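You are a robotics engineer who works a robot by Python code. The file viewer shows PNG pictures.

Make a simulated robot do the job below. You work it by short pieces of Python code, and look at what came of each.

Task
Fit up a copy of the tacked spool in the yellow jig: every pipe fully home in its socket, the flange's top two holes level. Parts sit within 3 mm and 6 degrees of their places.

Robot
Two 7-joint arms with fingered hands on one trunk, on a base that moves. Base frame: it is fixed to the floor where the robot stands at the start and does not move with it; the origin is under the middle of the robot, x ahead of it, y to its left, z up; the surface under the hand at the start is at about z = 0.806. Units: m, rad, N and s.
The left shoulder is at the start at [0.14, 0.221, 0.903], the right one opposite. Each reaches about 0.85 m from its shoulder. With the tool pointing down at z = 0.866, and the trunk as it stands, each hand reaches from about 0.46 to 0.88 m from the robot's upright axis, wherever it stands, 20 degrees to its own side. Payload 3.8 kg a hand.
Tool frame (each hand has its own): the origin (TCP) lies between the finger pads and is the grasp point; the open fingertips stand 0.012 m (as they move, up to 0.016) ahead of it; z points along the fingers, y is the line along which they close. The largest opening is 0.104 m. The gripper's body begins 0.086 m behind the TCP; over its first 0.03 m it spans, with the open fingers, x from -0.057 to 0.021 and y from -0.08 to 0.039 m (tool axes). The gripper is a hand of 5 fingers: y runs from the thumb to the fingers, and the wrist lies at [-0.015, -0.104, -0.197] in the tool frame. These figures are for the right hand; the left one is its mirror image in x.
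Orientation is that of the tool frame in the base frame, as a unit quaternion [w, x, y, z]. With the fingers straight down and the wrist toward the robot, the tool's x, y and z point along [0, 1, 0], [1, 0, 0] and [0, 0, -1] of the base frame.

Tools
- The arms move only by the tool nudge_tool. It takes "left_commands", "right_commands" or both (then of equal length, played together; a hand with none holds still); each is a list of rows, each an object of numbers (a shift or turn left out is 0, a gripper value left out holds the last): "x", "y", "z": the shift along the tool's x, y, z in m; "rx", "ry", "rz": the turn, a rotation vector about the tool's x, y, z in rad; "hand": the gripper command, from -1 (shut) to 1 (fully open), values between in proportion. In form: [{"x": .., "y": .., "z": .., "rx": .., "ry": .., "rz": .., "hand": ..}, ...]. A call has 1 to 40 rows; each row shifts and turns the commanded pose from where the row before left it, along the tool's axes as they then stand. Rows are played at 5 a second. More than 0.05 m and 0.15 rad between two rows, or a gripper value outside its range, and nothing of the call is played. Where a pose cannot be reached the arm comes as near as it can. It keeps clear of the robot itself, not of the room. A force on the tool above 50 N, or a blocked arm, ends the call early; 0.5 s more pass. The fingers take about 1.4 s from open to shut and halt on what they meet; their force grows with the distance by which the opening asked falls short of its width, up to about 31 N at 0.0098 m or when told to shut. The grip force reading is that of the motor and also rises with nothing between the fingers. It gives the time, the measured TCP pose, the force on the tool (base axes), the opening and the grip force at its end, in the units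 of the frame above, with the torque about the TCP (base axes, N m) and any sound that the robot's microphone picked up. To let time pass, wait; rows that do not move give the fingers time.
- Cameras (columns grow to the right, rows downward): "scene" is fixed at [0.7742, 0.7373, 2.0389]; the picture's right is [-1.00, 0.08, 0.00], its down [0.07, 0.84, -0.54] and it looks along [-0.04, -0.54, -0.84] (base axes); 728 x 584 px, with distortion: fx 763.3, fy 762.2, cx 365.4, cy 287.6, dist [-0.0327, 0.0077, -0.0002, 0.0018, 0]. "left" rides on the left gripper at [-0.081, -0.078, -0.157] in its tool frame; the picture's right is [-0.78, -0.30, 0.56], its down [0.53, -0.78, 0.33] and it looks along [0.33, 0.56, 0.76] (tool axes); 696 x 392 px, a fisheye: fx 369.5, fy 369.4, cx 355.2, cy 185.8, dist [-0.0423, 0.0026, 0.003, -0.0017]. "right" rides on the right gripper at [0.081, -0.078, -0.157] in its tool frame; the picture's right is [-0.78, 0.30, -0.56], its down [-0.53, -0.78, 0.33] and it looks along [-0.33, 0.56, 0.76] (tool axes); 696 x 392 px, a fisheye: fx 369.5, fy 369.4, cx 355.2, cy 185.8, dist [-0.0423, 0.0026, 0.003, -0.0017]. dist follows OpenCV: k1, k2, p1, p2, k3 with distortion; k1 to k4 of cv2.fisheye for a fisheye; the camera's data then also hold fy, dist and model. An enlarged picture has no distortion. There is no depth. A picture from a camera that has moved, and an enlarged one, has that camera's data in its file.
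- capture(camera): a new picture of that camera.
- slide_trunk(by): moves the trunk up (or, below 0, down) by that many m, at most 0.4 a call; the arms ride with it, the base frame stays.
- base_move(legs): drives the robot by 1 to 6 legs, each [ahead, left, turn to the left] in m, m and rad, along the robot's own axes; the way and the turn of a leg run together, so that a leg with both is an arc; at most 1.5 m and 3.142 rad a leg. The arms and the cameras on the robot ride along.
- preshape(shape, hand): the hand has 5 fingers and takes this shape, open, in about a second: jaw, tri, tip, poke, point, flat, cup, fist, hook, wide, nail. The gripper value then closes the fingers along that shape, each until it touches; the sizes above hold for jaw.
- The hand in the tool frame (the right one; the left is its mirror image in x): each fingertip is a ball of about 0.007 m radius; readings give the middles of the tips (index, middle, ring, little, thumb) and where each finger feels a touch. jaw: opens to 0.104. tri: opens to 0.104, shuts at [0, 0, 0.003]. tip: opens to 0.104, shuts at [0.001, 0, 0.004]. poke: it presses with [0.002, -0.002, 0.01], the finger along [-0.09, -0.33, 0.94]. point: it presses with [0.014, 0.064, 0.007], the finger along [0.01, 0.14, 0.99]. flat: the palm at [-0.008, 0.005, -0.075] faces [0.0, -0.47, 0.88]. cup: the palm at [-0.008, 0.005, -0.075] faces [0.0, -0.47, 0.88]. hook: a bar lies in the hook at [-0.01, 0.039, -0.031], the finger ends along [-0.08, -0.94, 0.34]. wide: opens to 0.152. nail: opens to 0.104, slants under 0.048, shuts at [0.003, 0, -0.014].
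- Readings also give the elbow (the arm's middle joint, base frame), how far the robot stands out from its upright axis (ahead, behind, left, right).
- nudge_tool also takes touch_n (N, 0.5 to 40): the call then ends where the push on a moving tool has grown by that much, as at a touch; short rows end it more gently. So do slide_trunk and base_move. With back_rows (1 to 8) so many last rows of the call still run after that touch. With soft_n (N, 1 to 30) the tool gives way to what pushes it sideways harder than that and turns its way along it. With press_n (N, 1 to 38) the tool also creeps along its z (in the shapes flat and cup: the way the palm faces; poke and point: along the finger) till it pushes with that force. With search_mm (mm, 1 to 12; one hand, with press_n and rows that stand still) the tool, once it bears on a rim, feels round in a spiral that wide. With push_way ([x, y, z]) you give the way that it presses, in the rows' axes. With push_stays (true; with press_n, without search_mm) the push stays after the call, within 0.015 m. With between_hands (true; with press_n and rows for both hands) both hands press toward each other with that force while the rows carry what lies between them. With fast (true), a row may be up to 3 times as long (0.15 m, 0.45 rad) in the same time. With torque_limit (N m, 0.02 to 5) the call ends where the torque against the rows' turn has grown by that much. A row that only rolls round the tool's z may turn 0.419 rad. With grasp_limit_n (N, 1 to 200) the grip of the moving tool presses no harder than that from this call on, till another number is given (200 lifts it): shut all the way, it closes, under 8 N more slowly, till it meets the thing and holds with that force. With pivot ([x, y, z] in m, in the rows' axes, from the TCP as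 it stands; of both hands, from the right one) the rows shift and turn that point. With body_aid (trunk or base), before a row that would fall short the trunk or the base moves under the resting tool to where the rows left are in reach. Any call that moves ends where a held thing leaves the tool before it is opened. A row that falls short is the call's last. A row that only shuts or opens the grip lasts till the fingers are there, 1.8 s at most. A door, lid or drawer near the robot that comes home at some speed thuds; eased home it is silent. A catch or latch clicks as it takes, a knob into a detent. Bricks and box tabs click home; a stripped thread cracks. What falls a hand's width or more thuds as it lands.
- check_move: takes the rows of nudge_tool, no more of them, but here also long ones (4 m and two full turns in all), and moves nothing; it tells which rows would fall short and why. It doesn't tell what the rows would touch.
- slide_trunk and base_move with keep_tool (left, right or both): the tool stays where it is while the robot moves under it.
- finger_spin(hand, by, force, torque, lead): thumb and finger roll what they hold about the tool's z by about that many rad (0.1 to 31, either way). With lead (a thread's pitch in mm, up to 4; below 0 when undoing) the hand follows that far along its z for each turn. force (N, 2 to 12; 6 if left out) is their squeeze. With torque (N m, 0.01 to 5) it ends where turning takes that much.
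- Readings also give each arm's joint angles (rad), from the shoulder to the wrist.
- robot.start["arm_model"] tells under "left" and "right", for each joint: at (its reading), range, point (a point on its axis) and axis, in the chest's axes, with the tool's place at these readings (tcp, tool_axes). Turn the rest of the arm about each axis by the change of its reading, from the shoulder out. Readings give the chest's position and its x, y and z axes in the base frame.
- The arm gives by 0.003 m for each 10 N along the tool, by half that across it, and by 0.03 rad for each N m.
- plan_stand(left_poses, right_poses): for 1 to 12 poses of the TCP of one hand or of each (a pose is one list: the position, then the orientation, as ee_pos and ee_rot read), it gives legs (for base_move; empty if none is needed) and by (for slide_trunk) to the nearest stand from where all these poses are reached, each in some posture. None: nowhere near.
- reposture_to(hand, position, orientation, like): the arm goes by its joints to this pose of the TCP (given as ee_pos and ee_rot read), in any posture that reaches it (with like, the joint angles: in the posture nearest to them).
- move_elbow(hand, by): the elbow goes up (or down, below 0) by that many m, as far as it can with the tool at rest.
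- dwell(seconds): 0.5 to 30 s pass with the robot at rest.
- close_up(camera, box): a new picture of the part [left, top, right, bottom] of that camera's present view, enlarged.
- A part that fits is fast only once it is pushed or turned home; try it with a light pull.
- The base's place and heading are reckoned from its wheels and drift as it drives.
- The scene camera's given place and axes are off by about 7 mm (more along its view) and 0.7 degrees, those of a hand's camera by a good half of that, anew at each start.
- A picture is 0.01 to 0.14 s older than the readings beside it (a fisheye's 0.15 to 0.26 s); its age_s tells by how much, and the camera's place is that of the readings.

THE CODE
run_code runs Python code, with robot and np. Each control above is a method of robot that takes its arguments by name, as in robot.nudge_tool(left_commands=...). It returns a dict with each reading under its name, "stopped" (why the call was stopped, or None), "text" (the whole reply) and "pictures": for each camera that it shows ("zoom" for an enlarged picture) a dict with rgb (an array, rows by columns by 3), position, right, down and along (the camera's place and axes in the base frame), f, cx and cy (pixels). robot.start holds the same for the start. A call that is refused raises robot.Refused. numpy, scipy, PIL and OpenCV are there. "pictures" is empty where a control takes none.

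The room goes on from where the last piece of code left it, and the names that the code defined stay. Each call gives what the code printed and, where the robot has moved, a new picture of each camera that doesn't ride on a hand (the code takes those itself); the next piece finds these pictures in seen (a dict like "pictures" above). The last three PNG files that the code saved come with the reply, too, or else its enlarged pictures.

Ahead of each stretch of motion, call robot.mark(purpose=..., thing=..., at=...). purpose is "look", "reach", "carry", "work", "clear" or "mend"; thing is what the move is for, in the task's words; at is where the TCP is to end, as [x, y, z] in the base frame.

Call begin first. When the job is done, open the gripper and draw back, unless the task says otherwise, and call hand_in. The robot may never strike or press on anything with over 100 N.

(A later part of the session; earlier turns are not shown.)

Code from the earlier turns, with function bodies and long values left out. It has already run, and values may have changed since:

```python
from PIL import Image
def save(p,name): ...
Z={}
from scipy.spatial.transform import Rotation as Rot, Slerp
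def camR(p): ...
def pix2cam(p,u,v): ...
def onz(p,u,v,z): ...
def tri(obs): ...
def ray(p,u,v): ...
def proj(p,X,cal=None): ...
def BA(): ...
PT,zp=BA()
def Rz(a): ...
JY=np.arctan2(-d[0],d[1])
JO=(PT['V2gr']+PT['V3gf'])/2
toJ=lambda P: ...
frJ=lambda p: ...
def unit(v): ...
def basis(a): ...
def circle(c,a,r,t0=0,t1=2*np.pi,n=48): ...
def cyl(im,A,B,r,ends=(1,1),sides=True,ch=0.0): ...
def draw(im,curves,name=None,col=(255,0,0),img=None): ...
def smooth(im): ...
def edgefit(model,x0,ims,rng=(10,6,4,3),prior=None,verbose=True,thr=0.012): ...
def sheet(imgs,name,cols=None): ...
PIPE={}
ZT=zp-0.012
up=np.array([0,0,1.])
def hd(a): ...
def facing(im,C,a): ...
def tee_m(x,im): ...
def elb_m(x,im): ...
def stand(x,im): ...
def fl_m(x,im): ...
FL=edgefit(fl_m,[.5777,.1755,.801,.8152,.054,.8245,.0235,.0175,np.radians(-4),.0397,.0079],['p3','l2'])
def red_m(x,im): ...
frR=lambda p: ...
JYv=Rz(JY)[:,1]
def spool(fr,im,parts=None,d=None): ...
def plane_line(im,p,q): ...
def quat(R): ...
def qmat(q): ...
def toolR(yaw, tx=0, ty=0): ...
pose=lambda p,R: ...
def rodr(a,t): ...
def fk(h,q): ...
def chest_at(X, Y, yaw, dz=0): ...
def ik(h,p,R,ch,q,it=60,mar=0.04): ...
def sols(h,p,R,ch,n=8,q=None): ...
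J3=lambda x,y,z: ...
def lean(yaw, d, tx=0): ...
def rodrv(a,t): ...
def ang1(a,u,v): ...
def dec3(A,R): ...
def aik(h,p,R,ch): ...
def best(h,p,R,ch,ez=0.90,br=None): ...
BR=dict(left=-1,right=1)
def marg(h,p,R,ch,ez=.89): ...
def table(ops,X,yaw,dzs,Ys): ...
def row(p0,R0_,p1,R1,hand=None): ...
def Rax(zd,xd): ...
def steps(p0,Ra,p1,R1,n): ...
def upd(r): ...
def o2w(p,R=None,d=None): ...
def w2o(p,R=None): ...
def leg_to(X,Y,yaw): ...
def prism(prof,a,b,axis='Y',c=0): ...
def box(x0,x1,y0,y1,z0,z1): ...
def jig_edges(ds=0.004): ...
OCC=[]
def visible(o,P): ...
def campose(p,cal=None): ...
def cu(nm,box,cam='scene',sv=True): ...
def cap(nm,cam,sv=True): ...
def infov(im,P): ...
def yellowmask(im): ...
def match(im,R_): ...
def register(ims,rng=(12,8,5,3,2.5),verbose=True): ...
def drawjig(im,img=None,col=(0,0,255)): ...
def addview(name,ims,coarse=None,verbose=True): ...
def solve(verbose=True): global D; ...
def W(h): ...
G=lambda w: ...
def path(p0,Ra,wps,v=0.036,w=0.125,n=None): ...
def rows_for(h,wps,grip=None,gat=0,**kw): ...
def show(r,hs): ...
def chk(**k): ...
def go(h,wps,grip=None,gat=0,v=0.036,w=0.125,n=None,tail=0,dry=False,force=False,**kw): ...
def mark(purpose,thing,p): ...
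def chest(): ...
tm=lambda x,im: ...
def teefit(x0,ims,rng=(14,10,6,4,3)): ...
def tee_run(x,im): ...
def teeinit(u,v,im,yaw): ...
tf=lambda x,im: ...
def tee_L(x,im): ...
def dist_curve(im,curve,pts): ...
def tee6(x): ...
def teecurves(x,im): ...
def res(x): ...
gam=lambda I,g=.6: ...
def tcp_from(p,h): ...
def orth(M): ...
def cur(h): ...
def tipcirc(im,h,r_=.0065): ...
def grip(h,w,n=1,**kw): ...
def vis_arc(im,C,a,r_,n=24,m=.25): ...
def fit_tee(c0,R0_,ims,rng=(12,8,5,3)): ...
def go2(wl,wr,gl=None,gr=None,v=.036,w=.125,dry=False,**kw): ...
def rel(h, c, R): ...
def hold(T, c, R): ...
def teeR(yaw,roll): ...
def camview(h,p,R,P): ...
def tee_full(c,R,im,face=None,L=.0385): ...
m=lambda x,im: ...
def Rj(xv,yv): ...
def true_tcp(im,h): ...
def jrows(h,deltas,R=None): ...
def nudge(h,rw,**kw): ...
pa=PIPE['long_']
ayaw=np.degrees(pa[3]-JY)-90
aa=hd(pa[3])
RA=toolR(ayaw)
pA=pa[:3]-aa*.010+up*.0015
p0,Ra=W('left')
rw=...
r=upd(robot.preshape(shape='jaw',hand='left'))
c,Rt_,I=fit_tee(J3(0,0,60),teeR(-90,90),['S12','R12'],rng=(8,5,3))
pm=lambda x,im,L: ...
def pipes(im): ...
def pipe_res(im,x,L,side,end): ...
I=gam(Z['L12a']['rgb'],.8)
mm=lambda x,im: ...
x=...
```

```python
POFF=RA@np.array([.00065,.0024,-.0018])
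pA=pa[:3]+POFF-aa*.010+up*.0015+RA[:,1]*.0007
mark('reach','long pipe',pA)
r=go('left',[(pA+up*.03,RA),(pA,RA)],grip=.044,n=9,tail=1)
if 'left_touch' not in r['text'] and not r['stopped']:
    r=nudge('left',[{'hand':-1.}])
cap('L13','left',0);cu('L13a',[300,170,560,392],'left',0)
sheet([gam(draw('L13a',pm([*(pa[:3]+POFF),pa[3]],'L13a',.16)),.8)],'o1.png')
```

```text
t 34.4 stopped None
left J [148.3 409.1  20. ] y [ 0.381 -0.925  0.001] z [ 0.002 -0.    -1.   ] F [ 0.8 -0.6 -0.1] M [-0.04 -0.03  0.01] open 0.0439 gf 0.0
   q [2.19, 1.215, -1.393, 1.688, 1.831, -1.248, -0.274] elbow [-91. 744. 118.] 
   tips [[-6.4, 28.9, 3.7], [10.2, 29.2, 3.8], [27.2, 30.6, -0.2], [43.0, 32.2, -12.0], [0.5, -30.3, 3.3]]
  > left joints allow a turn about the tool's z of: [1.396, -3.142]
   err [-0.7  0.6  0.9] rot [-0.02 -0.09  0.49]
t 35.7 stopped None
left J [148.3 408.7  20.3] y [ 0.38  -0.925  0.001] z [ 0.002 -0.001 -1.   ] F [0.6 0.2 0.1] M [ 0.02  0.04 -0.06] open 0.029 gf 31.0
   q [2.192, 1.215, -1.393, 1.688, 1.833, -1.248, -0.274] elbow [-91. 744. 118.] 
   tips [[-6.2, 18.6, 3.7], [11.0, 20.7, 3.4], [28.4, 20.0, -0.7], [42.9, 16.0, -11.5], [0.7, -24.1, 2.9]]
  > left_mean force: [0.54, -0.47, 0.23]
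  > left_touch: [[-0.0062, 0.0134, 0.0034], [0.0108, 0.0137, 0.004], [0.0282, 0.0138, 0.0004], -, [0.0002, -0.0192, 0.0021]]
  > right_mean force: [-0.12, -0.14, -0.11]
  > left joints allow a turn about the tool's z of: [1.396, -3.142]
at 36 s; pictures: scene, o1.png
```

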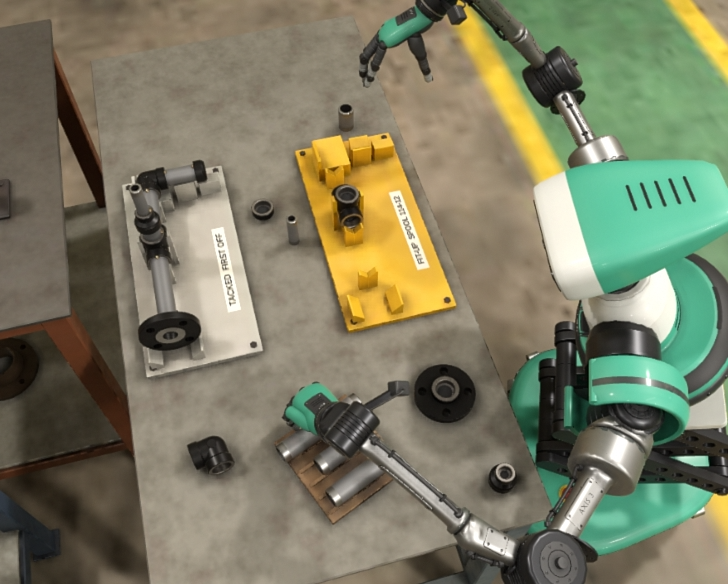

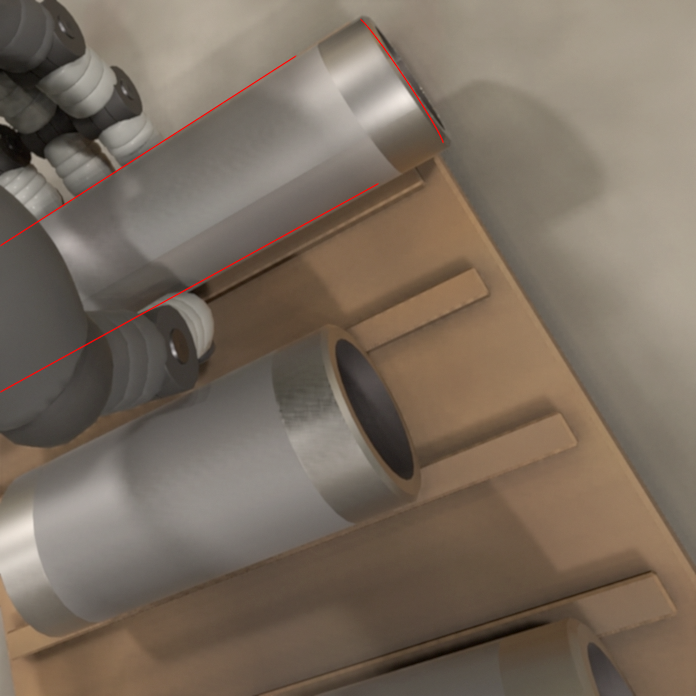

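```python
def pipeR(yaw): return Rz(JY+np.radians(yaw))   # x along the pipe
TP=(np.array([.0095,-.0028,.0026]),np.array([[1,0,0],[0,-1,0],[0,0,-1.]]))
p0,Ra=W('left');c0=p0+Ra@TP[0]
wl=[(p0+up*.04,Ra),hold(TP,J3(90,300,110),pipeR(48)),hold(TP,J3(5,140,100),pipeR(88)),hold(TP,J3(0,125,74),pipeR(90))]
mark('carry','long pipe',hold(TP,J3(0,122,60),pipeR(90))[0])
r=go('left',wl,tail=2)
cap('L14','left');cu('S14',[300,190,420,330],'scene',0);cu('R14',[30,50,230,200],'right',0);Z['R14']['true']=Z['R8a']['true']
sheet([Z['S14']['rgb'],Z['R14']['rgb']],'o1.png')
```

```text
t 38.8 stopped None
left J [  0.8 117.3  76.3] y [ 1.    -0.006 -0.003] z [-0.003  0.001 -1.   ] F [ 0.   0.7 -3.2] M [-0.02 -0.01  0.02] open 0.0217 gf 30.8
   q [2.519, 0.148, -1.585, 1.459, 1.382, -1.756, 1.644] elbow [-73. 456. 229.] 
   tips [[-7.1, 18.7, 3.8], [10.9, 18.9, 3.5], [27.2, 17.8, -0.1], [43.1, 14.1, -12.5], [-0.8, -23.0, 3.0]]
  > left_mean force: [0.37, -0.39, -4.61]
  > left_touch: [[-0.0067, 0.0149, 0.004], [0.0102, 0.0144, 0.0046], [0.0266, 0.0142, 0.0011], -, [-0.0008, -0.0186, 0.0029]]
  > right_mean force: [0.07, 0.1, 0.35]
  > left joints allow a turn about the tool's z of: [2.793, -1.047]
   err [-2.   1.8 -0.3] rot [ 0.04  0.18 -0.36]
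at 39 s; pictures: scene, L14.png, o1.png
```

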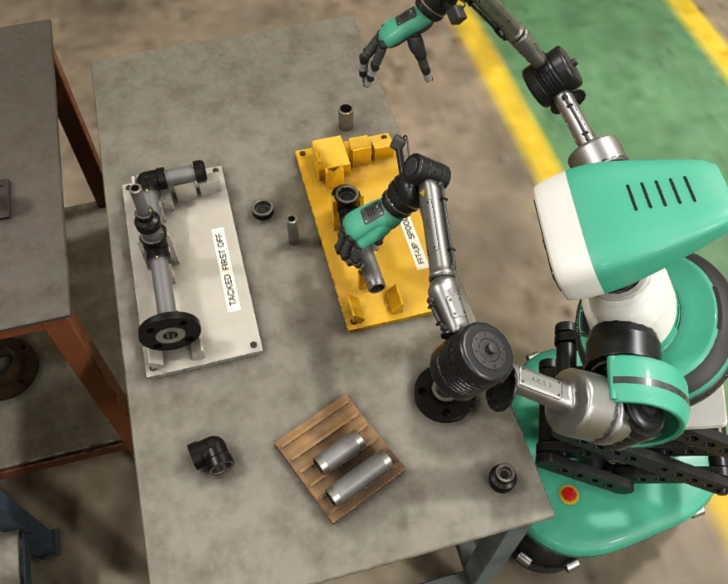

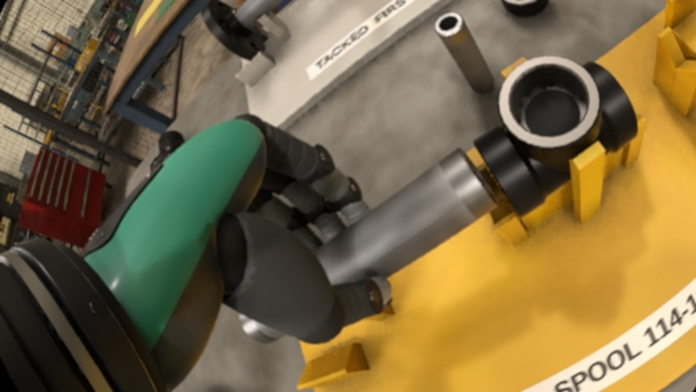

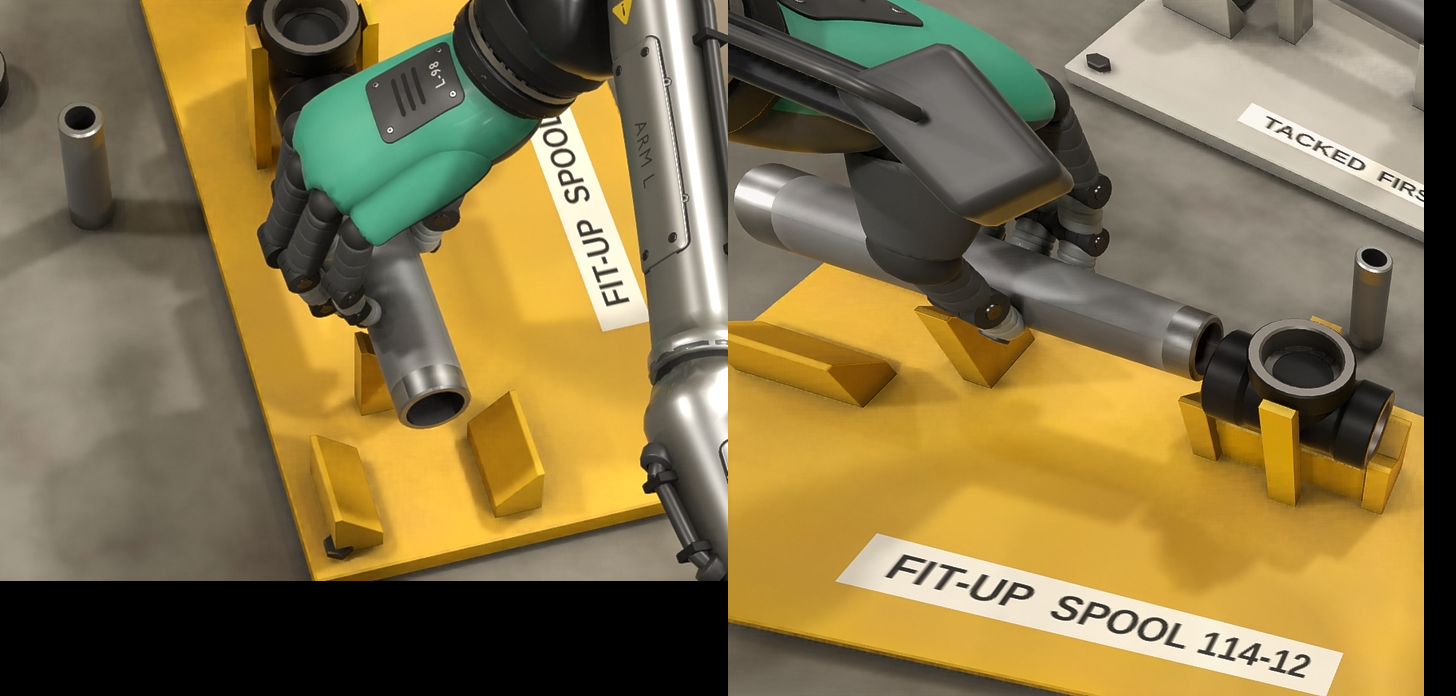

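```python
cu('L14a',[380,60,650,280],'left',0);cu('L14b',[290,250,696,392],'left',0)
OCC[:]=[(np.array([0,-.03,.06]),np.array([0,.03,.06]),.026),(np.array([0,0,.06]),np.array([0,0,.09]),.026),(np.array([0,.05,.074]),np.array([0,.2,.074]),.02)]
addview('L14',['L14a','L14b'],'L14');print('tcp by picture',toJ(true_tcp('L14a','left')[0])*1e3,'by readings',toJ(W('left')[0])*1e3)
register(['R14'],rng=(4,3,2))
def pipe5(x,im,L,ends=(1,1)):
    c=frJ(x[:3]);a=Rz(JY)@unit([np.cos(x[3])*np.cos(x[4]),np.sin(x[3])*np.cos(x[4]),np.sin(x[4])])
    o=cyl(im,c-a*L/2,c+a*L/2,.0167,ends=ends,ch=.0008)
    return o+[vis_arc(im,c+s_*a*(L/2-.013),a,.0167) for s_ in(-1,1)]
x=edgefit(lambda x,im:pipe5(x,im,.16),[-.002,.1265,.074,np.pi/2,1e-5],['L14a','R14','S14'],rng=(10,6,4,3));print(x[:3]*1e3,np.degrees(x[3:]))
sheet([gam(draw(i,pipe5(x,i,.16)),.8) for i in('L14a','R14','S14')],'o1.png')
```

```text
['L14a', 'L14b'] n 506 med 0.51 shift mm [-0.7 -0.3 -1.2] rot deg [ 0.13 -0.31 -0.09]
tcp by picture [ -0.358  115.8493  74.9073] by readings [  0.8251 117.336   76.2709]
['R14'] n 387 med 0.43 shift mm [ 0.8  1.7 -0.6] rot deg [-0.03  0.05 -0.04]
  edgefit n 250 med 1.13 inl 0.68
[ -1.0762 125.4469  73.4561] [90.5783 -2.5202]
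at 39 s; pictures: none, as the robot has not moved
```

View /workdir/runs/start0/o1.png

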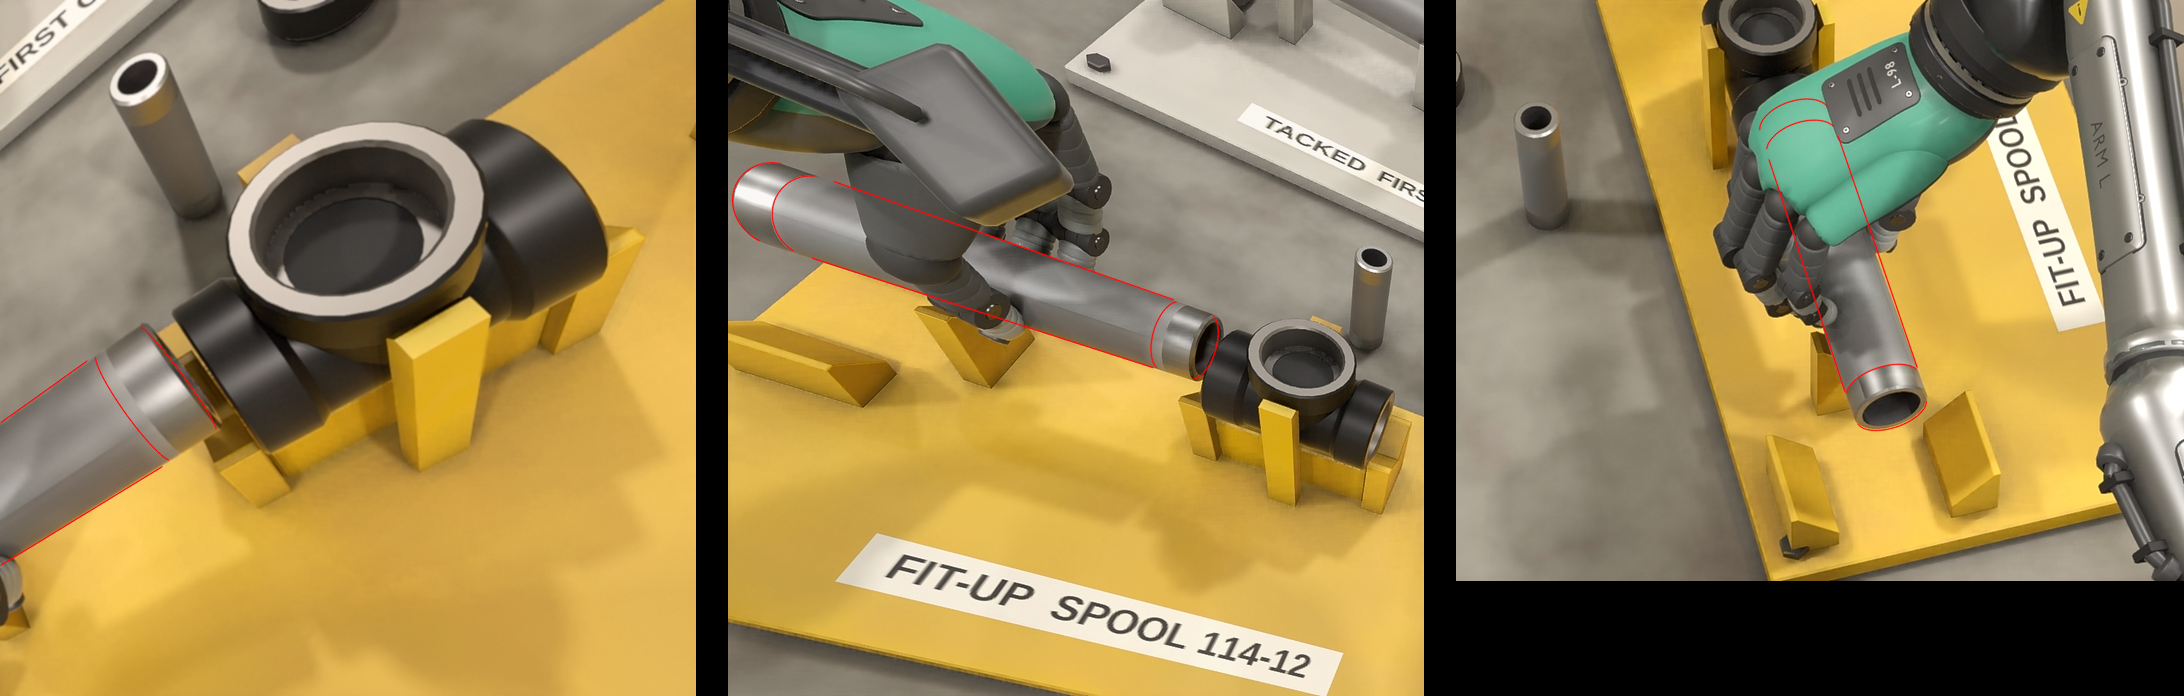

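```python
def pipeRp(yaw,pitch): return Rz(JY+yaw)@Rot.from_euler('y',-pitch).as_matrix()
TP=rel('left',frJ(x[:3]),pipeRp(x[3],x[4]))
wl=[hold(TP,J3(0,123,68),pipeR(90)),hold(TP,J3(0,122,59.3),pipeR(90))]
r=go('left',wl,v=.005,w=.02,tail=3)
```

```text
t 40.7 stopped None
left J [  1.3 114.5  63.3] y [ 1.    -0.019 -0.002] z [-0.001  0.043 -0.999] F [-1.8 -0.7  2.6] M [-0.03 -0.01 -0.08] open 0.0211 gf 30.7
   q [2.534, 0.112, -1.623, 1.419, 1.401, -1.749, 1.614] elbow [-75. 452. 224.] 
   tips [[-6.3, 17.8, 4.3], [11.8, 18.1, 3.6], [27.2, 17.8, -0.1], [43.1, 14.1, -12.5], [-0.3, -23.3, 3.2]]
  > left_mean force: [-1.08, -0.66, 1.71]
  > left_touch: [[-0.0058, 0.015, 0.0039], [0.0115, 0.0139, 0.0036], [0.0275, 0.0133, 0.0016], -, [-0.0008, -0.0196, 0.0032]]
  > right_mean force: [0.1, 0.16, -0.19]
  > left joints allow a turn about the tool's z of: [2.793, -0.873]
   err [-0.5  0.7  1.6] rot [-0.1  -0.09 -0.19]
at 41 s; pictures: scene
```

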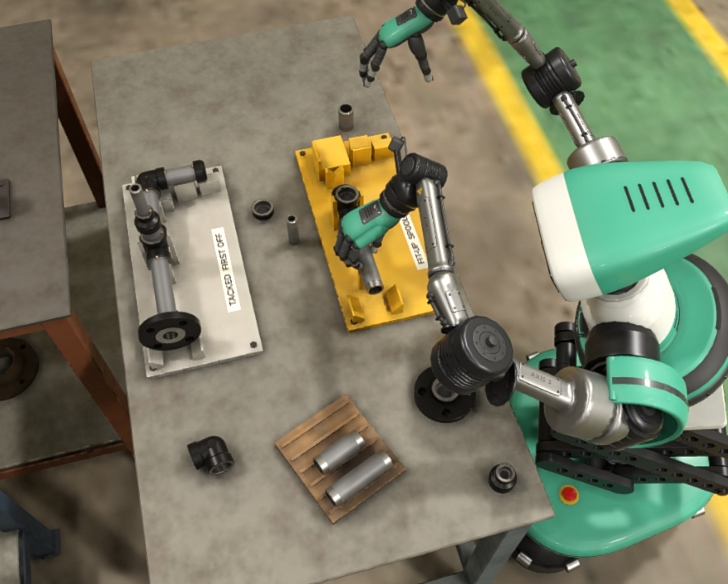

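```python
mark('work','long pipe',W('left')[0]-JYv*.018)
r=nudge('left',jrows('left',[(0,-3,.1)]*8+[(0,0,0)]*2),touch_n=14)
cu('L15a',[380,60,650,280],'left',0);cu('R15',[100,85,220,185],'right',0);Z['R15']['true']=Z['R14']['true']
sheet([gam(Z[i]['rgb'],.8) for i in('L15a','R15')],'o1.png')
```

```text
t 43.1 stopped None
left J [ 3.3 95.3 64.4] y [ 1.    -0.01  -0.001] z [-0.001  0.05  -0.999] F [-4.5 12.9  0.4] M [-0.01  0.01  0.09] open 0.0205 gf 30.6
   q [2.522, 0.03, -1.625, 1.309, 1.389, -1.751, 1.588] elbow [-83. 428. 223.] 
   tips [[-6.3, 17.8, 4.3], [10.5, 18.3, 4.2], [28.9, 18.5, 0.8], [43.1, 14.1, -12.5], [2.1, -24.1, 3.2]]
  > left_mean force: [-6.28, 11.25, 0.58]
  > left_touch: [[-0.0055, 0.0139, 0.0036], [0.0113, 0.0145, 0.0047], [0.0273, 0.0133, 0.0019], -, [0.0021, -0.0187, 0.0028]]
  > right_mean force: [0.07, 0.13, 0.17]
  > left joints allow a turn about the tool's z of: [2.443, -0.698]
at 43 s; pictures: scene, o1.png
```

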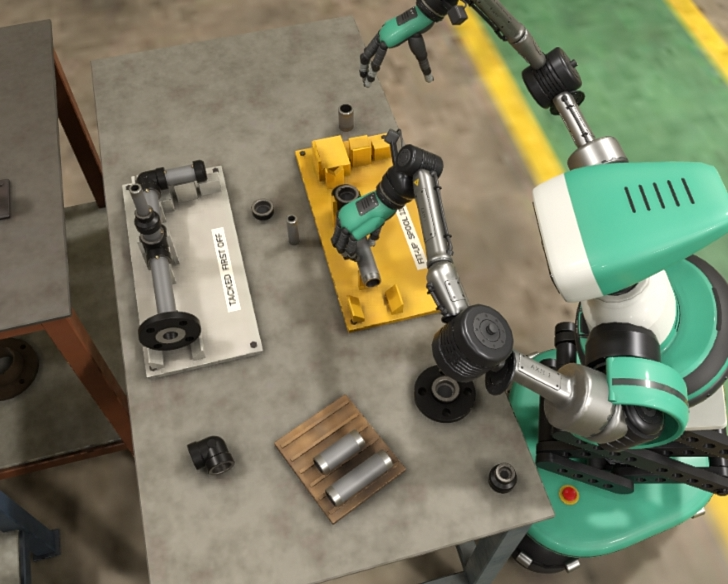

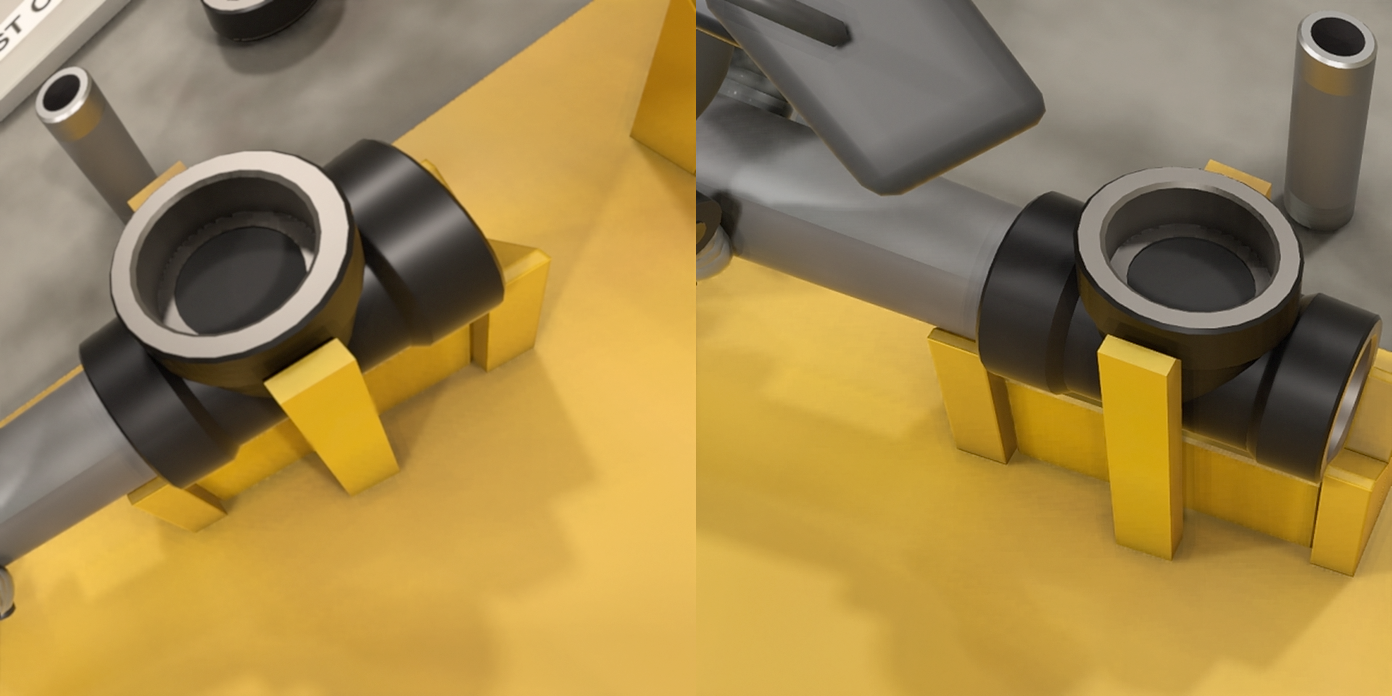

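```python
cu('S15',[320,235,440,331],'scene',0);cu('R15b',[25,55,130,170],'right',0);Z['R15b']['true']=Z['R14']['true']
def endm(x,im):
    c=frJ(x[:3]);o=cyl(im,c-JYv*.04,c,.0167,ends=(0,1),ch=.0008)+[vis_arc(im,c-JYv*x[3],JYv,.0167)]
    return o
x=edgefit(endm,[0,.184,.06,.011],['S15','R15b'],rng=(8,5,3),prior=lambda x:[(x[2]-.06)/.0003]);print(x*1e3)
sheet([gam(draw(i,endm(x,i)),.8) for i in('S15','R15b')],'o1.png')
```

```text
edgefit n 156 med 0.46 inl 0.83
[  0.4346 182.2855  59.6215   9.9025]
at 43 s; pictures: o1.png
```

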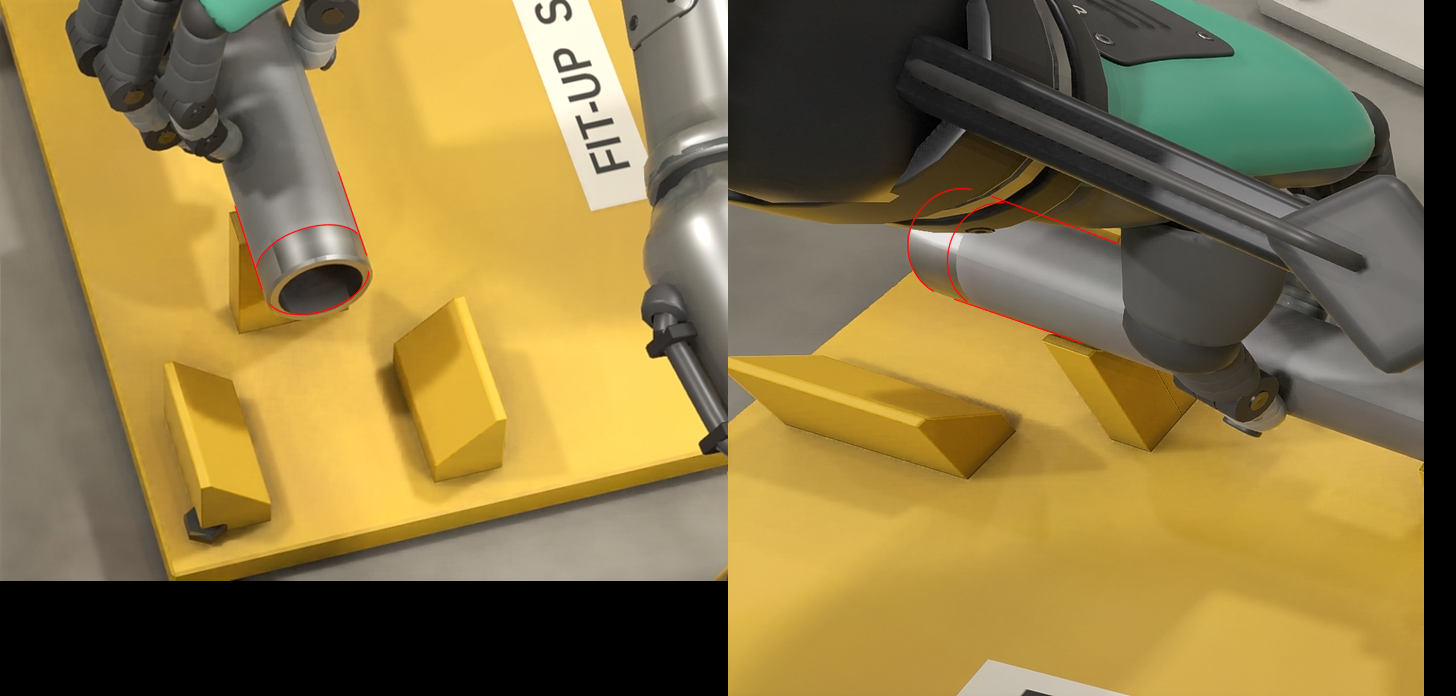

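```python
def branches(h,p,R,ch,ez=.90):
    r,d=aik(h,p,R,ch)
    if r is None: return f'far {d:.3f}'
    Q,M,E=r;Ej=(E-JO)@Rz(JY);M=M-10*((E[:,2]<ez)&(Ej[:,0]>-.26));s=f'd={d:.2f}'
    for nm,mk in(('cur',(np.sign(Q[:,5])==BR[h])&((Q[:,6]<.5) if h=='right' else True)&(Q[:,2]<.3)),('flip',(np.sign(Q[:,5])!=BR[h])&(Q[:,2]<.3))):
        m=np.where(mk,M,-9);i=m.argmax();s+=f' | {nm} '+(f'{m[i]:.2f} {np.round(Q[i],1)} ez {Ej[i,2]*1e3:.0f}' if m[i]>0 else '-')
    return s
ch=chest()
for nm,p,R in[('Fpick30',J3(-72,402,0),toolR(29.7)),('Fpick-60',J3(-72,402,0),toolR(-60.3)),('F45',J3(-72,402,0),lean(29.7,45)),('Fplace45',J3(0,200,60),lean(0,-45)),('HO',J3(-50,300,150),Rax([0,1,0],[0,0,1])),('HO2',J3(-60,330,130),Rax([-.5,.87,0],[0,0,1]))]:
    print(nm,branches('right',p,R,ch))
for st in[(-.52,.42,35),(-.52,.5,25),(-.52,.35,45),(-.52,.55,40)]:
    for yaw in(53,35): print('Epick',st,yaw,branches('right',J3(345,410,15),toolR(yaw),chest_at(*st)))
for st in[(-.5,.1,0),(-.5,0,0),(-.5,.05,15),(-.5,-.1,15),(-.52,-.1,35),(-.52,.1,35)]:
    for yaw in(131,114): print('Eplace',st,yaw,branches('right',J3(-7,-170,65),toolR(yaw),chest_at(*st)))
```

```text
Fpick30 d=0.40 | cur 0.55 [ 2.3  0.2 -1.5  1.9 -1.8  1.2 -2.2] ez 178 | flip 0.55 [ 2.3  0.2 -1.5  1.9  1.4 -1.2  1. ] ez 178
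Fpick-60 d=0.50 | cur 0.05 [ 2.6 -0.3 -1.6  1.5 -1.5  1.9 -0.8] ez 227 | flip 0.05 [ 2.6 -0.3 -1.6  1.5  1.7 -1.9  2.3] ez 227
F45 d=0.42 | cur 0.16 [ 2.5 -0.2 -1.6  1.9 -2.1  1.7 -2.2] ez 219 | flip 0.16 [ 2.5 -0.2 -1.6  1.9  1.1 -1.7  0.9] ez 219
Fplace45 d=0.41 | cur 0.79 [ 1.8  0.7 -1.   1.9 -1.5  1.1 -2.2] ez 46 | flip 1.00 [ 2.   0.8 -1.2  1.9  1.7 -0.9  0.9] ez 83
HO d=0.35 | cur 1.00 [ 1.9  0.9 -1.3  2.2 -1.3  0.2 -1.8] ez 66 | flip 1.00 [ 1.9  0.9 -1.3  2.2  1.9 -0.2  1.3] ez 66
HO2 d=0.45 | cur 0.63 [ 1.4  0.2 -0.6  1.7 -1.1  1.1 -2.4] ez -75 | flip 0.71 [ 1.4  0.3 -0.8  1.7  2.2 -1.   0.7] ez -51
Epick (-0.52, 0.42, 35) 53 d=0.58 | cur - | flip 0.72 [ 2.2  1.1 -1.4  0.9  1.8 -1.3 -0.5] ez 123
Epick (-0.52, 0.42, 35) 35 d=0.56 | cur - | flip 0.75 [ 2.1  1.1 -1.3  1.1  1.5 -1.3 -0. ] ez 110
Epick (-0.52, 0.5, 25) 53 d=0.60 | cur - | flip 0.69 [ 2.2  0.9 -1.4  0.7  1.8 -1.3 -0.7] ez 133
Epick (-0.52, 0.5, 25) 35 d=0.58 | cur - | flip 0.78 [ 2.2  1.  -1.4  1.   1.6 -1.2 -0.2] ez 121
Epick (-0.52, 0.35, 45) 53 d=0.57 | cur - | flip 0.71 [ 2.2  1.3 -1.3  1.   1.7 -1.3 -0.4] ez 113
Epick (-0.52, 0.35, 45) 35 d=0.55 | cur - | flip 0.76 [ 2.2  1.3 -1.4  1.2  1.4 -1.2  0. ] ez 111
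Epick (-0.52, 0.55, 40) 53 d=0.59 | cur - | flip 0.59 [ 2.3  1.4 -1.5  0.8  1.8 -1.4 -0.8] ez 119
Epick (-0.52, 0.55, 40) 35 d=0.57 | cur - | flip 0.74 [ 0.3  1.8  0.2  1.1  2.  -1.1 -0.4] ez 164
Eplace (-0.5, 0.1, 0) 131 d=0.48 | cur - | flip 0.15 [ 2.8  1.1 -2.   1.6  2.6 -1.9 -1.6] ez 193
Eplace (-0.5, 0.1, 0) 114 d=0.46 | cur - | flip 0.24 [ 2.7  1.2 -1.9  1.7  2.5 -1.7 -1.4] ez 170
Eplace (-0.5, 0, 0) 131 d=0.46 | cur - | flip 0.29 [ 2.6  0.9 -1.8  1.7  2.6 -1.7 -1.4] ez 190
Eplace (-0.5, 0, 0) 114 d=0.44 | cur - | flip 0.39 [ 2.5  1.  -1.7  1.8  2.5 -1.6 -1.1] ez 169
Eplace (-0.5, 0.05, 15) 131 d=0.43 | cur - | flip 0.20 [ 0.6  1.9  0.2  1.8  2.6 -1.8 -1.6] ez 193
Eplace (-0.5, 0.05, 15) 114 d=0.41 | cur - | flip 0.30 [ 0.9  1.8 -0.1  1.9  2.5 -1.7 -1.3] ez 164
Eplace (-0.5, -0.1, 15) 131 d=0.42 | cur - | flip 0.36 [ 2.6  1.2 -1.7  1.9  2.5 -1.6 -1.2] ez 160
Eplace (-0.5, -0.1, 15) 114 d=0.39 | cur - | flip 0.47 [ 2.4  1.2 -1.4  2.   2.4 -1.5 -0.9] ez 134
Eplace (-0.52, -0.1, 35) 131 d=0.39 | cur - | flip 0.28 [ 1.4  1.9 -0.5  2.   2.6 -1.7 -1.3] ez 163
Eplace (-0.52, -0.1, 35) 114 d=0.37 | cur - | flip 0.37 [ 1.8  1.9 -0.8  2.1  2.5 -1.6 -1. ] ez 129
Eplace (-0.52, 0.1, 35) 131 d=0.46 | cur - | flip 0.11 [ 1.2  2.4 -0.9  1.7  2.7 -1.9 -2.1] ez 261
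Eplace (-0.52, 0.1, 35) 114 d=0.45 | cur - | flip 0.17 [ 1.5  2.4 -1.   1.7  2.7 -1.8 -1.8] ez 217
at 43 s; pictures: none, as the robot has not moved
```

```python
FC=np.array([FL[0],FL[1],0]);fyaw=np.degrees(FL[8]-JY)+45;print(toJ(FC),fyaw)
RF=toolR(fyaw)
def fpose(z): 
    p=FC+RF[:,0]*.006;p[2]=z;return p,RF
mark('clear','long pipe',J3(70,480,170))
r=nudge('left',[dict(jrows('left',[(-1.5,3,0)])[0],hand=G(.052)),{'x':0.},{'x':0.}])
p0,Ra=W('left');pr,Rr=W('right')
wl=[(p0+up*.045,Ra),(J3(70,300,160),toolR(-45)),(J3(90,500,170),toolR(-80))]
wr=[(J3(-70,-60,200),lean(-5,-8)),(J3(-10,150,170),toolR(12)),(J3(-55,370,130),toolR(27)),fpose(ZT+.085)]
a,_=rows_for('left',wl);b,_=rows_for('right',wr);lag=5
a2=a+[{'x':0.}]*(len(b)+lag-len(a));b2=[{'x':0.}]*lag+b
print(len(a),len(b),chk(left_commands=a2,right_commands=b2))
```

```text
[-0.0719  0.4019 -0.8112] 29.715258666650357
t 44.2 stopped None
left J [ 0.6 91.7 61.6] y [ 1.    -0.017 -0.002] z [-0.002  0.044 -0.999] F [ 0.   0.1 -0.9] M [-0.01 -0.01  0.  ] open 0.0433 gf 0.1
   q [2.52, 0.035, -1.623, 1.319, 1.388, -1.745, 1.593] elbow [-83. 428. 223.] 
   tips [[-6.5, 29.5, 4.1], [11.2, 30.1, 3.7], [27.9, 29.6, 1.2], [42.9, 29.7, -11.2], [0.5, -32.5, 2.8]]
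  > left_mean force: [0.29, 1.2, 0.56]
  > right_mean force: [-0.27, 0.19, 0.16]
  > left joints allow a turn about the tool's z of: [2.618, -0.698]
16 19 every row is in reach
at 44 s; pictures: scene
```

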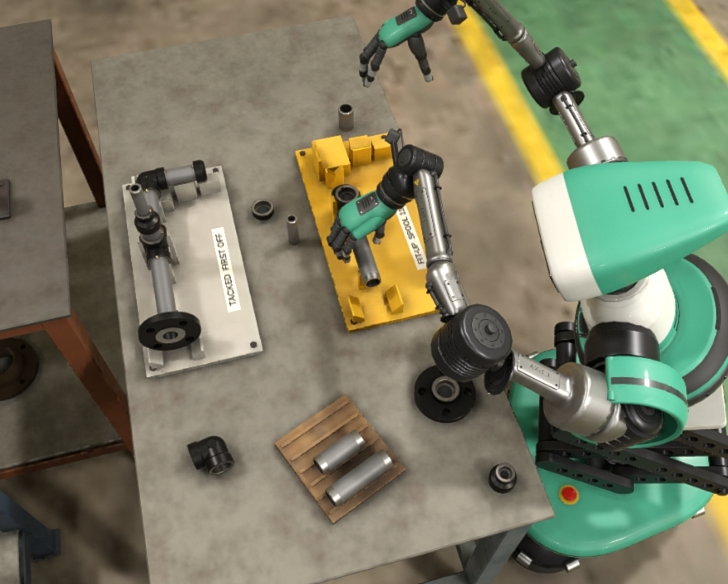

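```python
mark('reach','flange',fpose(ZT+.012)[0])
r=upd(robot.nudge_tool(left_commands=a2,right_commands=b2));show(r,['left','right'])
r=upd(robot.preshape(shape='wide',hand='right'));show(r,['right'])
cap('L16','left');cap('R16','right')
```

```text
t 50.1 stopped None
left J [ 90.1 500.5 169.6] y [ 0.176 -0.984 -0.   ] z [-0.001  0.    -1.   ] F [ 0.1 -0.2  0.1] M [ 0.02  0.03 -0.01] open 0.0514 gf 0.0
   q [2.407, 1.25, -1.194, 1.531, 2.053, -1.735, -0.464] elbow [-110.  752.  149.] 
   tips [[-5.9, 33.4, 4.3], [11.2, 33.0, 4.5], [28.0, 32.9, 0.8], [42.9, 34.8, -11.5], [0.2, -33.5, 2.8]]
right J [-76.2 405.7  73.5] y [ 0.868  0.497 -0.002] z [-0.    -0.003 -1.   ] F [ 0.7 -0.8  0.4] M [ 0.01 -0.    0.  ] open 0.1038 gf 0.2
   q [2.321, 0.099, -1.272, 1.829, -1.702, 1.379, -2.279] elbow [-240.   36.  185.] 
   tips [[5.5, 58.8, 2.6], [-10.6, 59.0, 4.5], [-27.3, 58.9, -0.3], [-42.6, 56.6, -18.7], [-0.6, -59.2, 1.8]]
  > left joints allow a turn about the tool's z of: [0.698, -1.745]
  > right joints allow a turn about the tool's z of: [1.222, -0.524]
t 51.0 stopped None
right J [-76.2 405.6  73.6] y [ 0.867  0.497 -0.002] z [-0.    -0.003 -1.   ] F [-0.4 -0.   0.2] M [0.   0.01 0.01] open 0.1493 gf 0.1
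   q [2.321, 0.099, -1.272, 1.829, -1.702, 1.379, -2.279] elbow [-242.   32.  189.] 
   tips [[5.9, 81.7, -13.4], [-10.8, 80.2, -10.7], [-27.8, 79.7, -14.3], [-44.1, 74.0, -33.1], [0.5, -83.6, -15.4]]
at 51 s; pictures: scene, L16.png, R16.png
```

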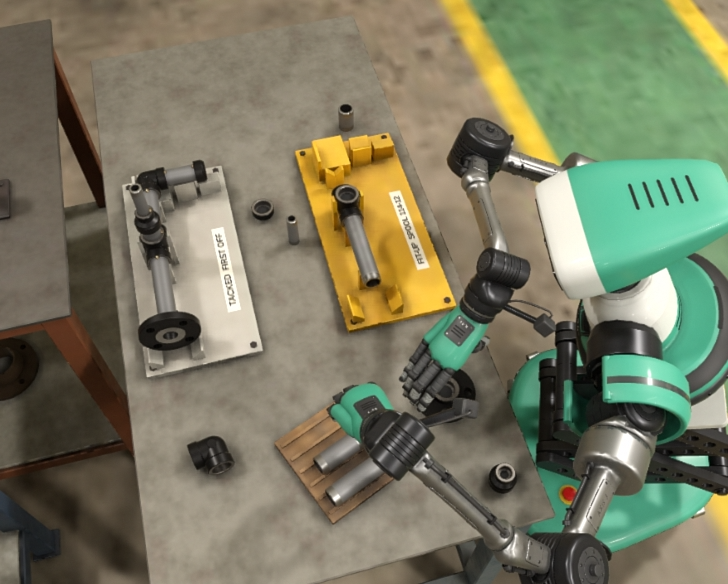

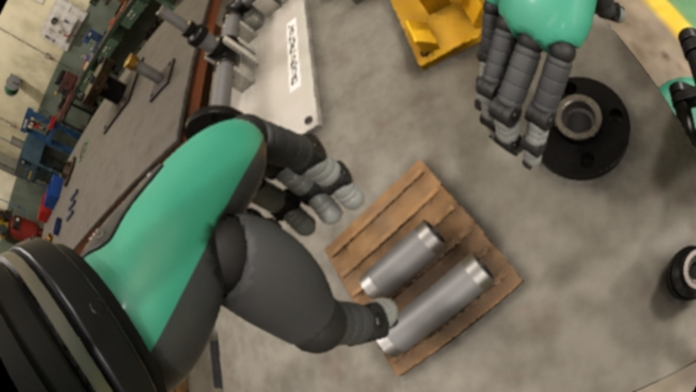

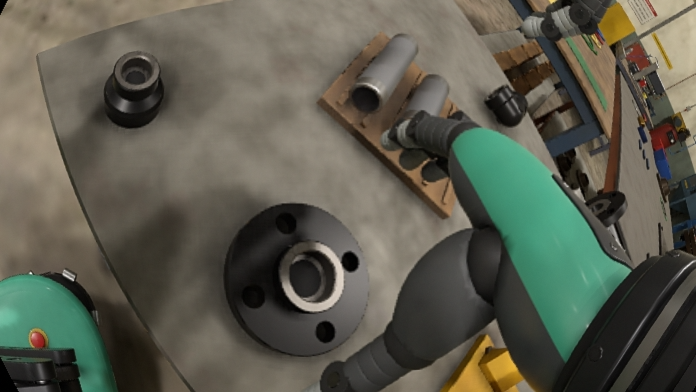

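```python
cu('R16a',[212,195,385,368],'right',0)
def flange_m(c,R,im,side,outer=True):
    # c: middle of the disc's hub-side face; R[:,2] points along the hub; holes on R's x and y axes
    n=R[:,2];o=[]
    if side>0:
        o+=[circle(c,n,.0537),circle(c+n*.0115,n,.0238),circle(c+n*.0115,n,.0175)]+[circle(c+a*.0397,n,.0078,n=16) for a in(R[:,0],R[:,1],-R[:,0],-R[:,1])]
        if outer: o.append(vis_arc(im,c-n*.0127,n,.054))
    else:
        f=c-n*.0127;o+=[circle(f,n,.0537),circle(f-n*.0016,n,.0254),circle(f-n*.0016,n,.0133)]+[circle(f+a*.0397,n,.0078,n=16) for a in(R[:,0],R[:,1],-R[:,0],-R[:,1])]
        if outer: o.append(vis_arc(im,c,n,.054))
    return o
fm=lambda x,im:flange_m(np.array(x[:3]),Rz(x[3]),im,1,False)
x=edgefit(fm,[FL[0],FL[1],FL[3],FL[8]],['R16a'],rng=(16,10,6,4,3));print(toJ(x[:3])*1e3,np.degrees(x[3]-JY),'was',toJ([FL[0],FL[1],FL[3]])*1e3)
FR=x.copy()
sheet([gam(draw('R16a',fm(x,'R16a')))],'o1.png')
```

```text
edgefit n 208 med 0.8 inl 0.66
[-72.9487 400.7773   7.0361] -15.233652496659714 was [-71.9071 401.9036   3.4527]
at 51 s; pictures: o1.png
```

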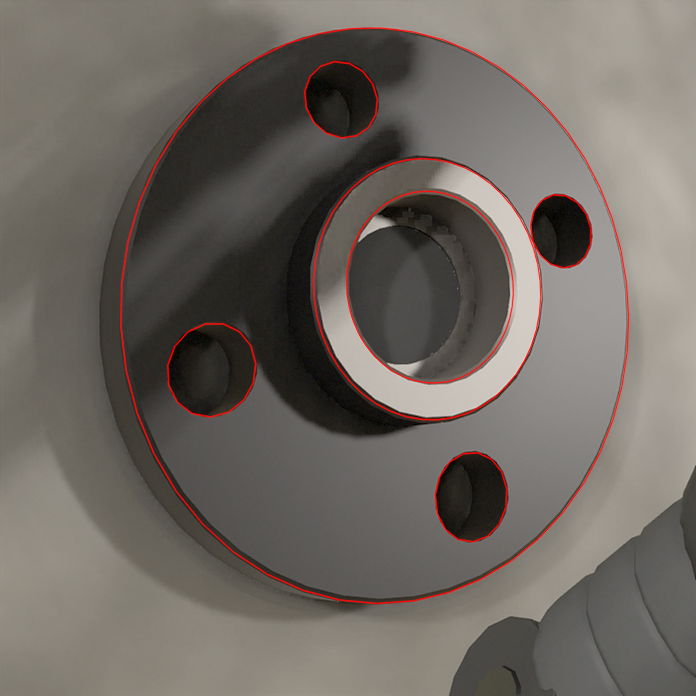

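```python
GW=lambda w:float(w/.076-1)
FC=np.array([*J3(-72.6,401.2,0)[:2],0])
p1,_=fpose(zp+.010);p1=p1+RF[:,1]*.001
rw,_=rows_for('right',[(p1,RF)],v=.02);rw[0]['hand']=GW(.121)
r=nudge('right',rw)
r=nudge('right',jrows('right',[(0,0,-2.5)]*8),touch_n=3)
cu('R17',[215,130,470,392],'right',0);cu('L17',[480,20,660,200],'left',0);sheet([gam(Z[i]['rgb']) for i in('R17','L17')],'o1.png')
```

```text
t 52.5 stopped None
right J [-74.9 408.1   8.8] y [0.868 0.496 0.003] z [ 0.001  0.006 -1.   ] F [-0.1  0.4  0.6] M [ 0.02 -0.02 -0.04] open 0.1211 gf 0.1
   q [2.278, 0.122, -1.391, 1.918, -1.801, 1.279, -2.201] elbow [-238.   25.  159.] 
   tips [[5.7, 64.1, -0.6], [-10.8, 66.0, -0.4], [-28.4, 69.2, -3.8], [-42.8, 64.9, -25.3], [0.0, -63.5, -2.3]]
  > right joints allow a turn about the tool's z of: [1.571, -0.524]
t 54.6 stopped stopped in row 8 (right hand): the force on the tool changed by as much as was asked; the commanded pose now lies on the row's line, as far along as the tool got
right J [-72.9 409.   -3.9] y [0.867 0.498 0.008] z [ 0.005  0.006 -1.   ] F [-0.3  0.6  2.2] M [ 0.06 -0.12 -0.03] open 0.1211 gf 0.1
   q [2.258, 0.126, -1.417, 1.934, -1.836, 1.26, -2.183] elbow [-237.   26.  154.] 
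   tips [[6.7, 67.1, -1.5], [-11.0, 67.7, -1.9], [-28.4, 69.2, -3.8], [-42.8, 64.9, -25.3], [0.0, -67.6, -3.5]]
  > right_touch: [-, [-0.0097, 0.0707, 0.0072], -, -, -]
  > right joints allow a turn about the tool's z of: [1.571, -0.524]
  > stopped in row 8 (right hand): the force on the tool changed by as much as was asked; the commanded pose now lies on the row's line, as far along as the tool got
at 55 s; pictures: scene, o1.png
```

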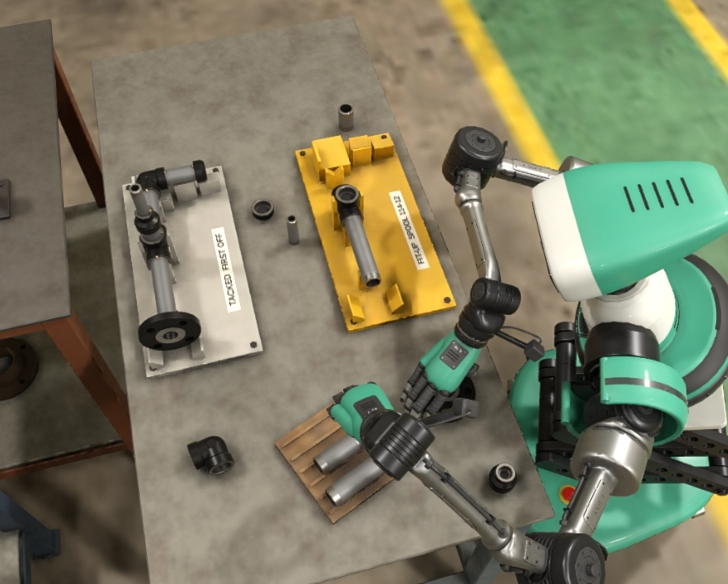

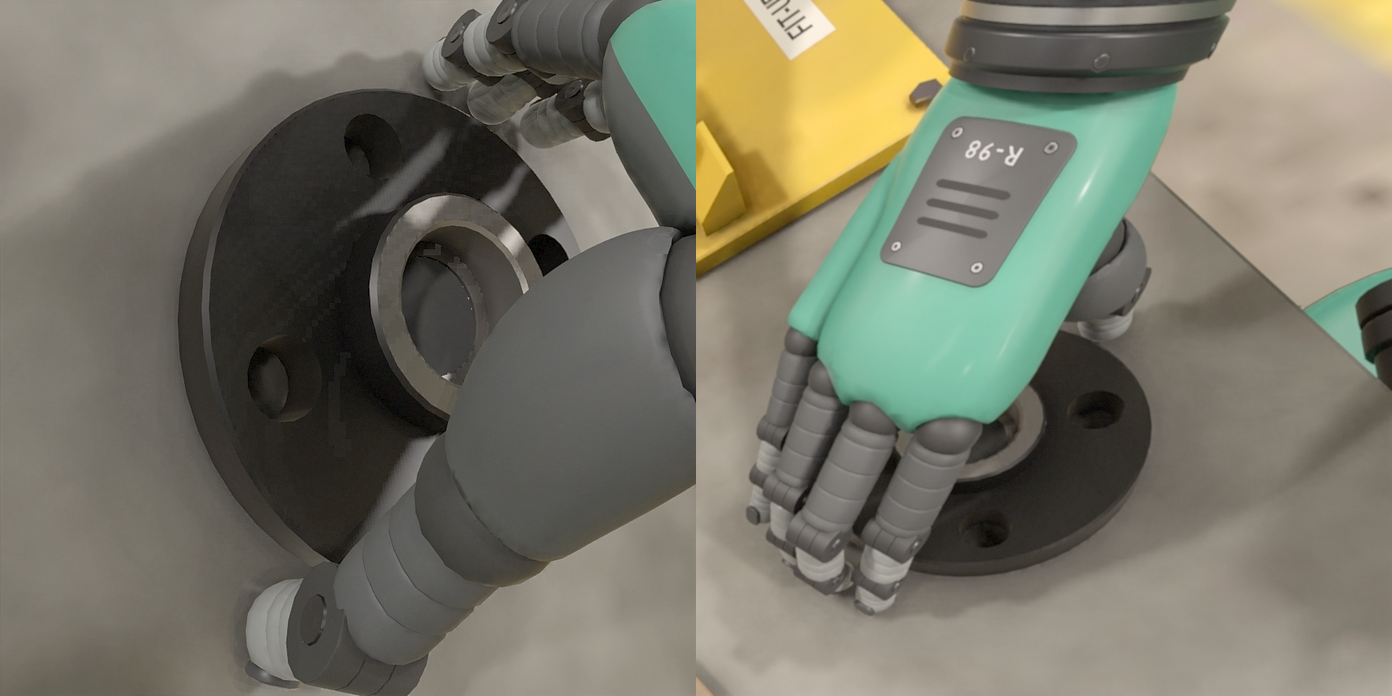

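```python
r=nudge('right',[dict(jrows('right',[(0,0,4.0)])[0]),{'hand':-1.},{'x':0.},{'x':0.}])
cu('R18',[215,130,470,392],'right',0);cu('L18',[480,20,660,200],'left',0)
x=edgefit(lambda x,im:flange_m(np.array(x[:3]),Rz(x[3]),im,1,True),[*FC[:2],zp+.0045,FR[3]],['R18'],rng=(16,10,6,4,3));print(toJ(x[:3])*1e3,np.degrees(x[3]-JY))
print('flange in tool',rel('right',x[:3],Rz(x[3]))[0]*1e3)
sheet([gam(draw('R18',flange_m(x[:3],Rz(x[3]),'R18',1))),gam(Z['L18']['rgb'])],'o1.png')
```

```text
t 56.5 stopped None
right J [-75.9 407.8   1.6] y [0.867 0.498 0.004] z [ 0.001  0.006 -1.   ] F [-0.5  0.7  5.3] M [0.09 0.01 0.04] open 0.1033 gf 30.5
   q [2.264, 0.124, -1.407, 1.927, -1.824, 1.264, -2.194] elbow [-239.   25.  160.] 
   tips [[5.2, 56.5, 2.8], [-10.5, 54.9, 3.4], [-28.1, 53.3, 0.6], [-42.3, 49.9, -16.0], [0.4, -60.7, 1.6]]
  > left_mean force: [-0.11, 0.06, -0.11]
  > right_mean force: [1.13, 1.06, 3.43]
  > right_touch: [[0.0055, 0.0495, -0.0033], [-0.0103, 0.0519, 0.0033], [-0.0265, 0.0478, -0.0005], -, [-0.0001, -0.0555, -0.0018]]
  > right joints allow a turn about the tool's z of: [1.571, -0.524]
  edgefit n 164 med 0.96 inl 0.63
[-74.812  400.1477   8.3095] -15.3119518528916
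flange in tool [-7.1675 -2.8574 -6.742 ]
at 56 s; pictures: scene, o1.png
```

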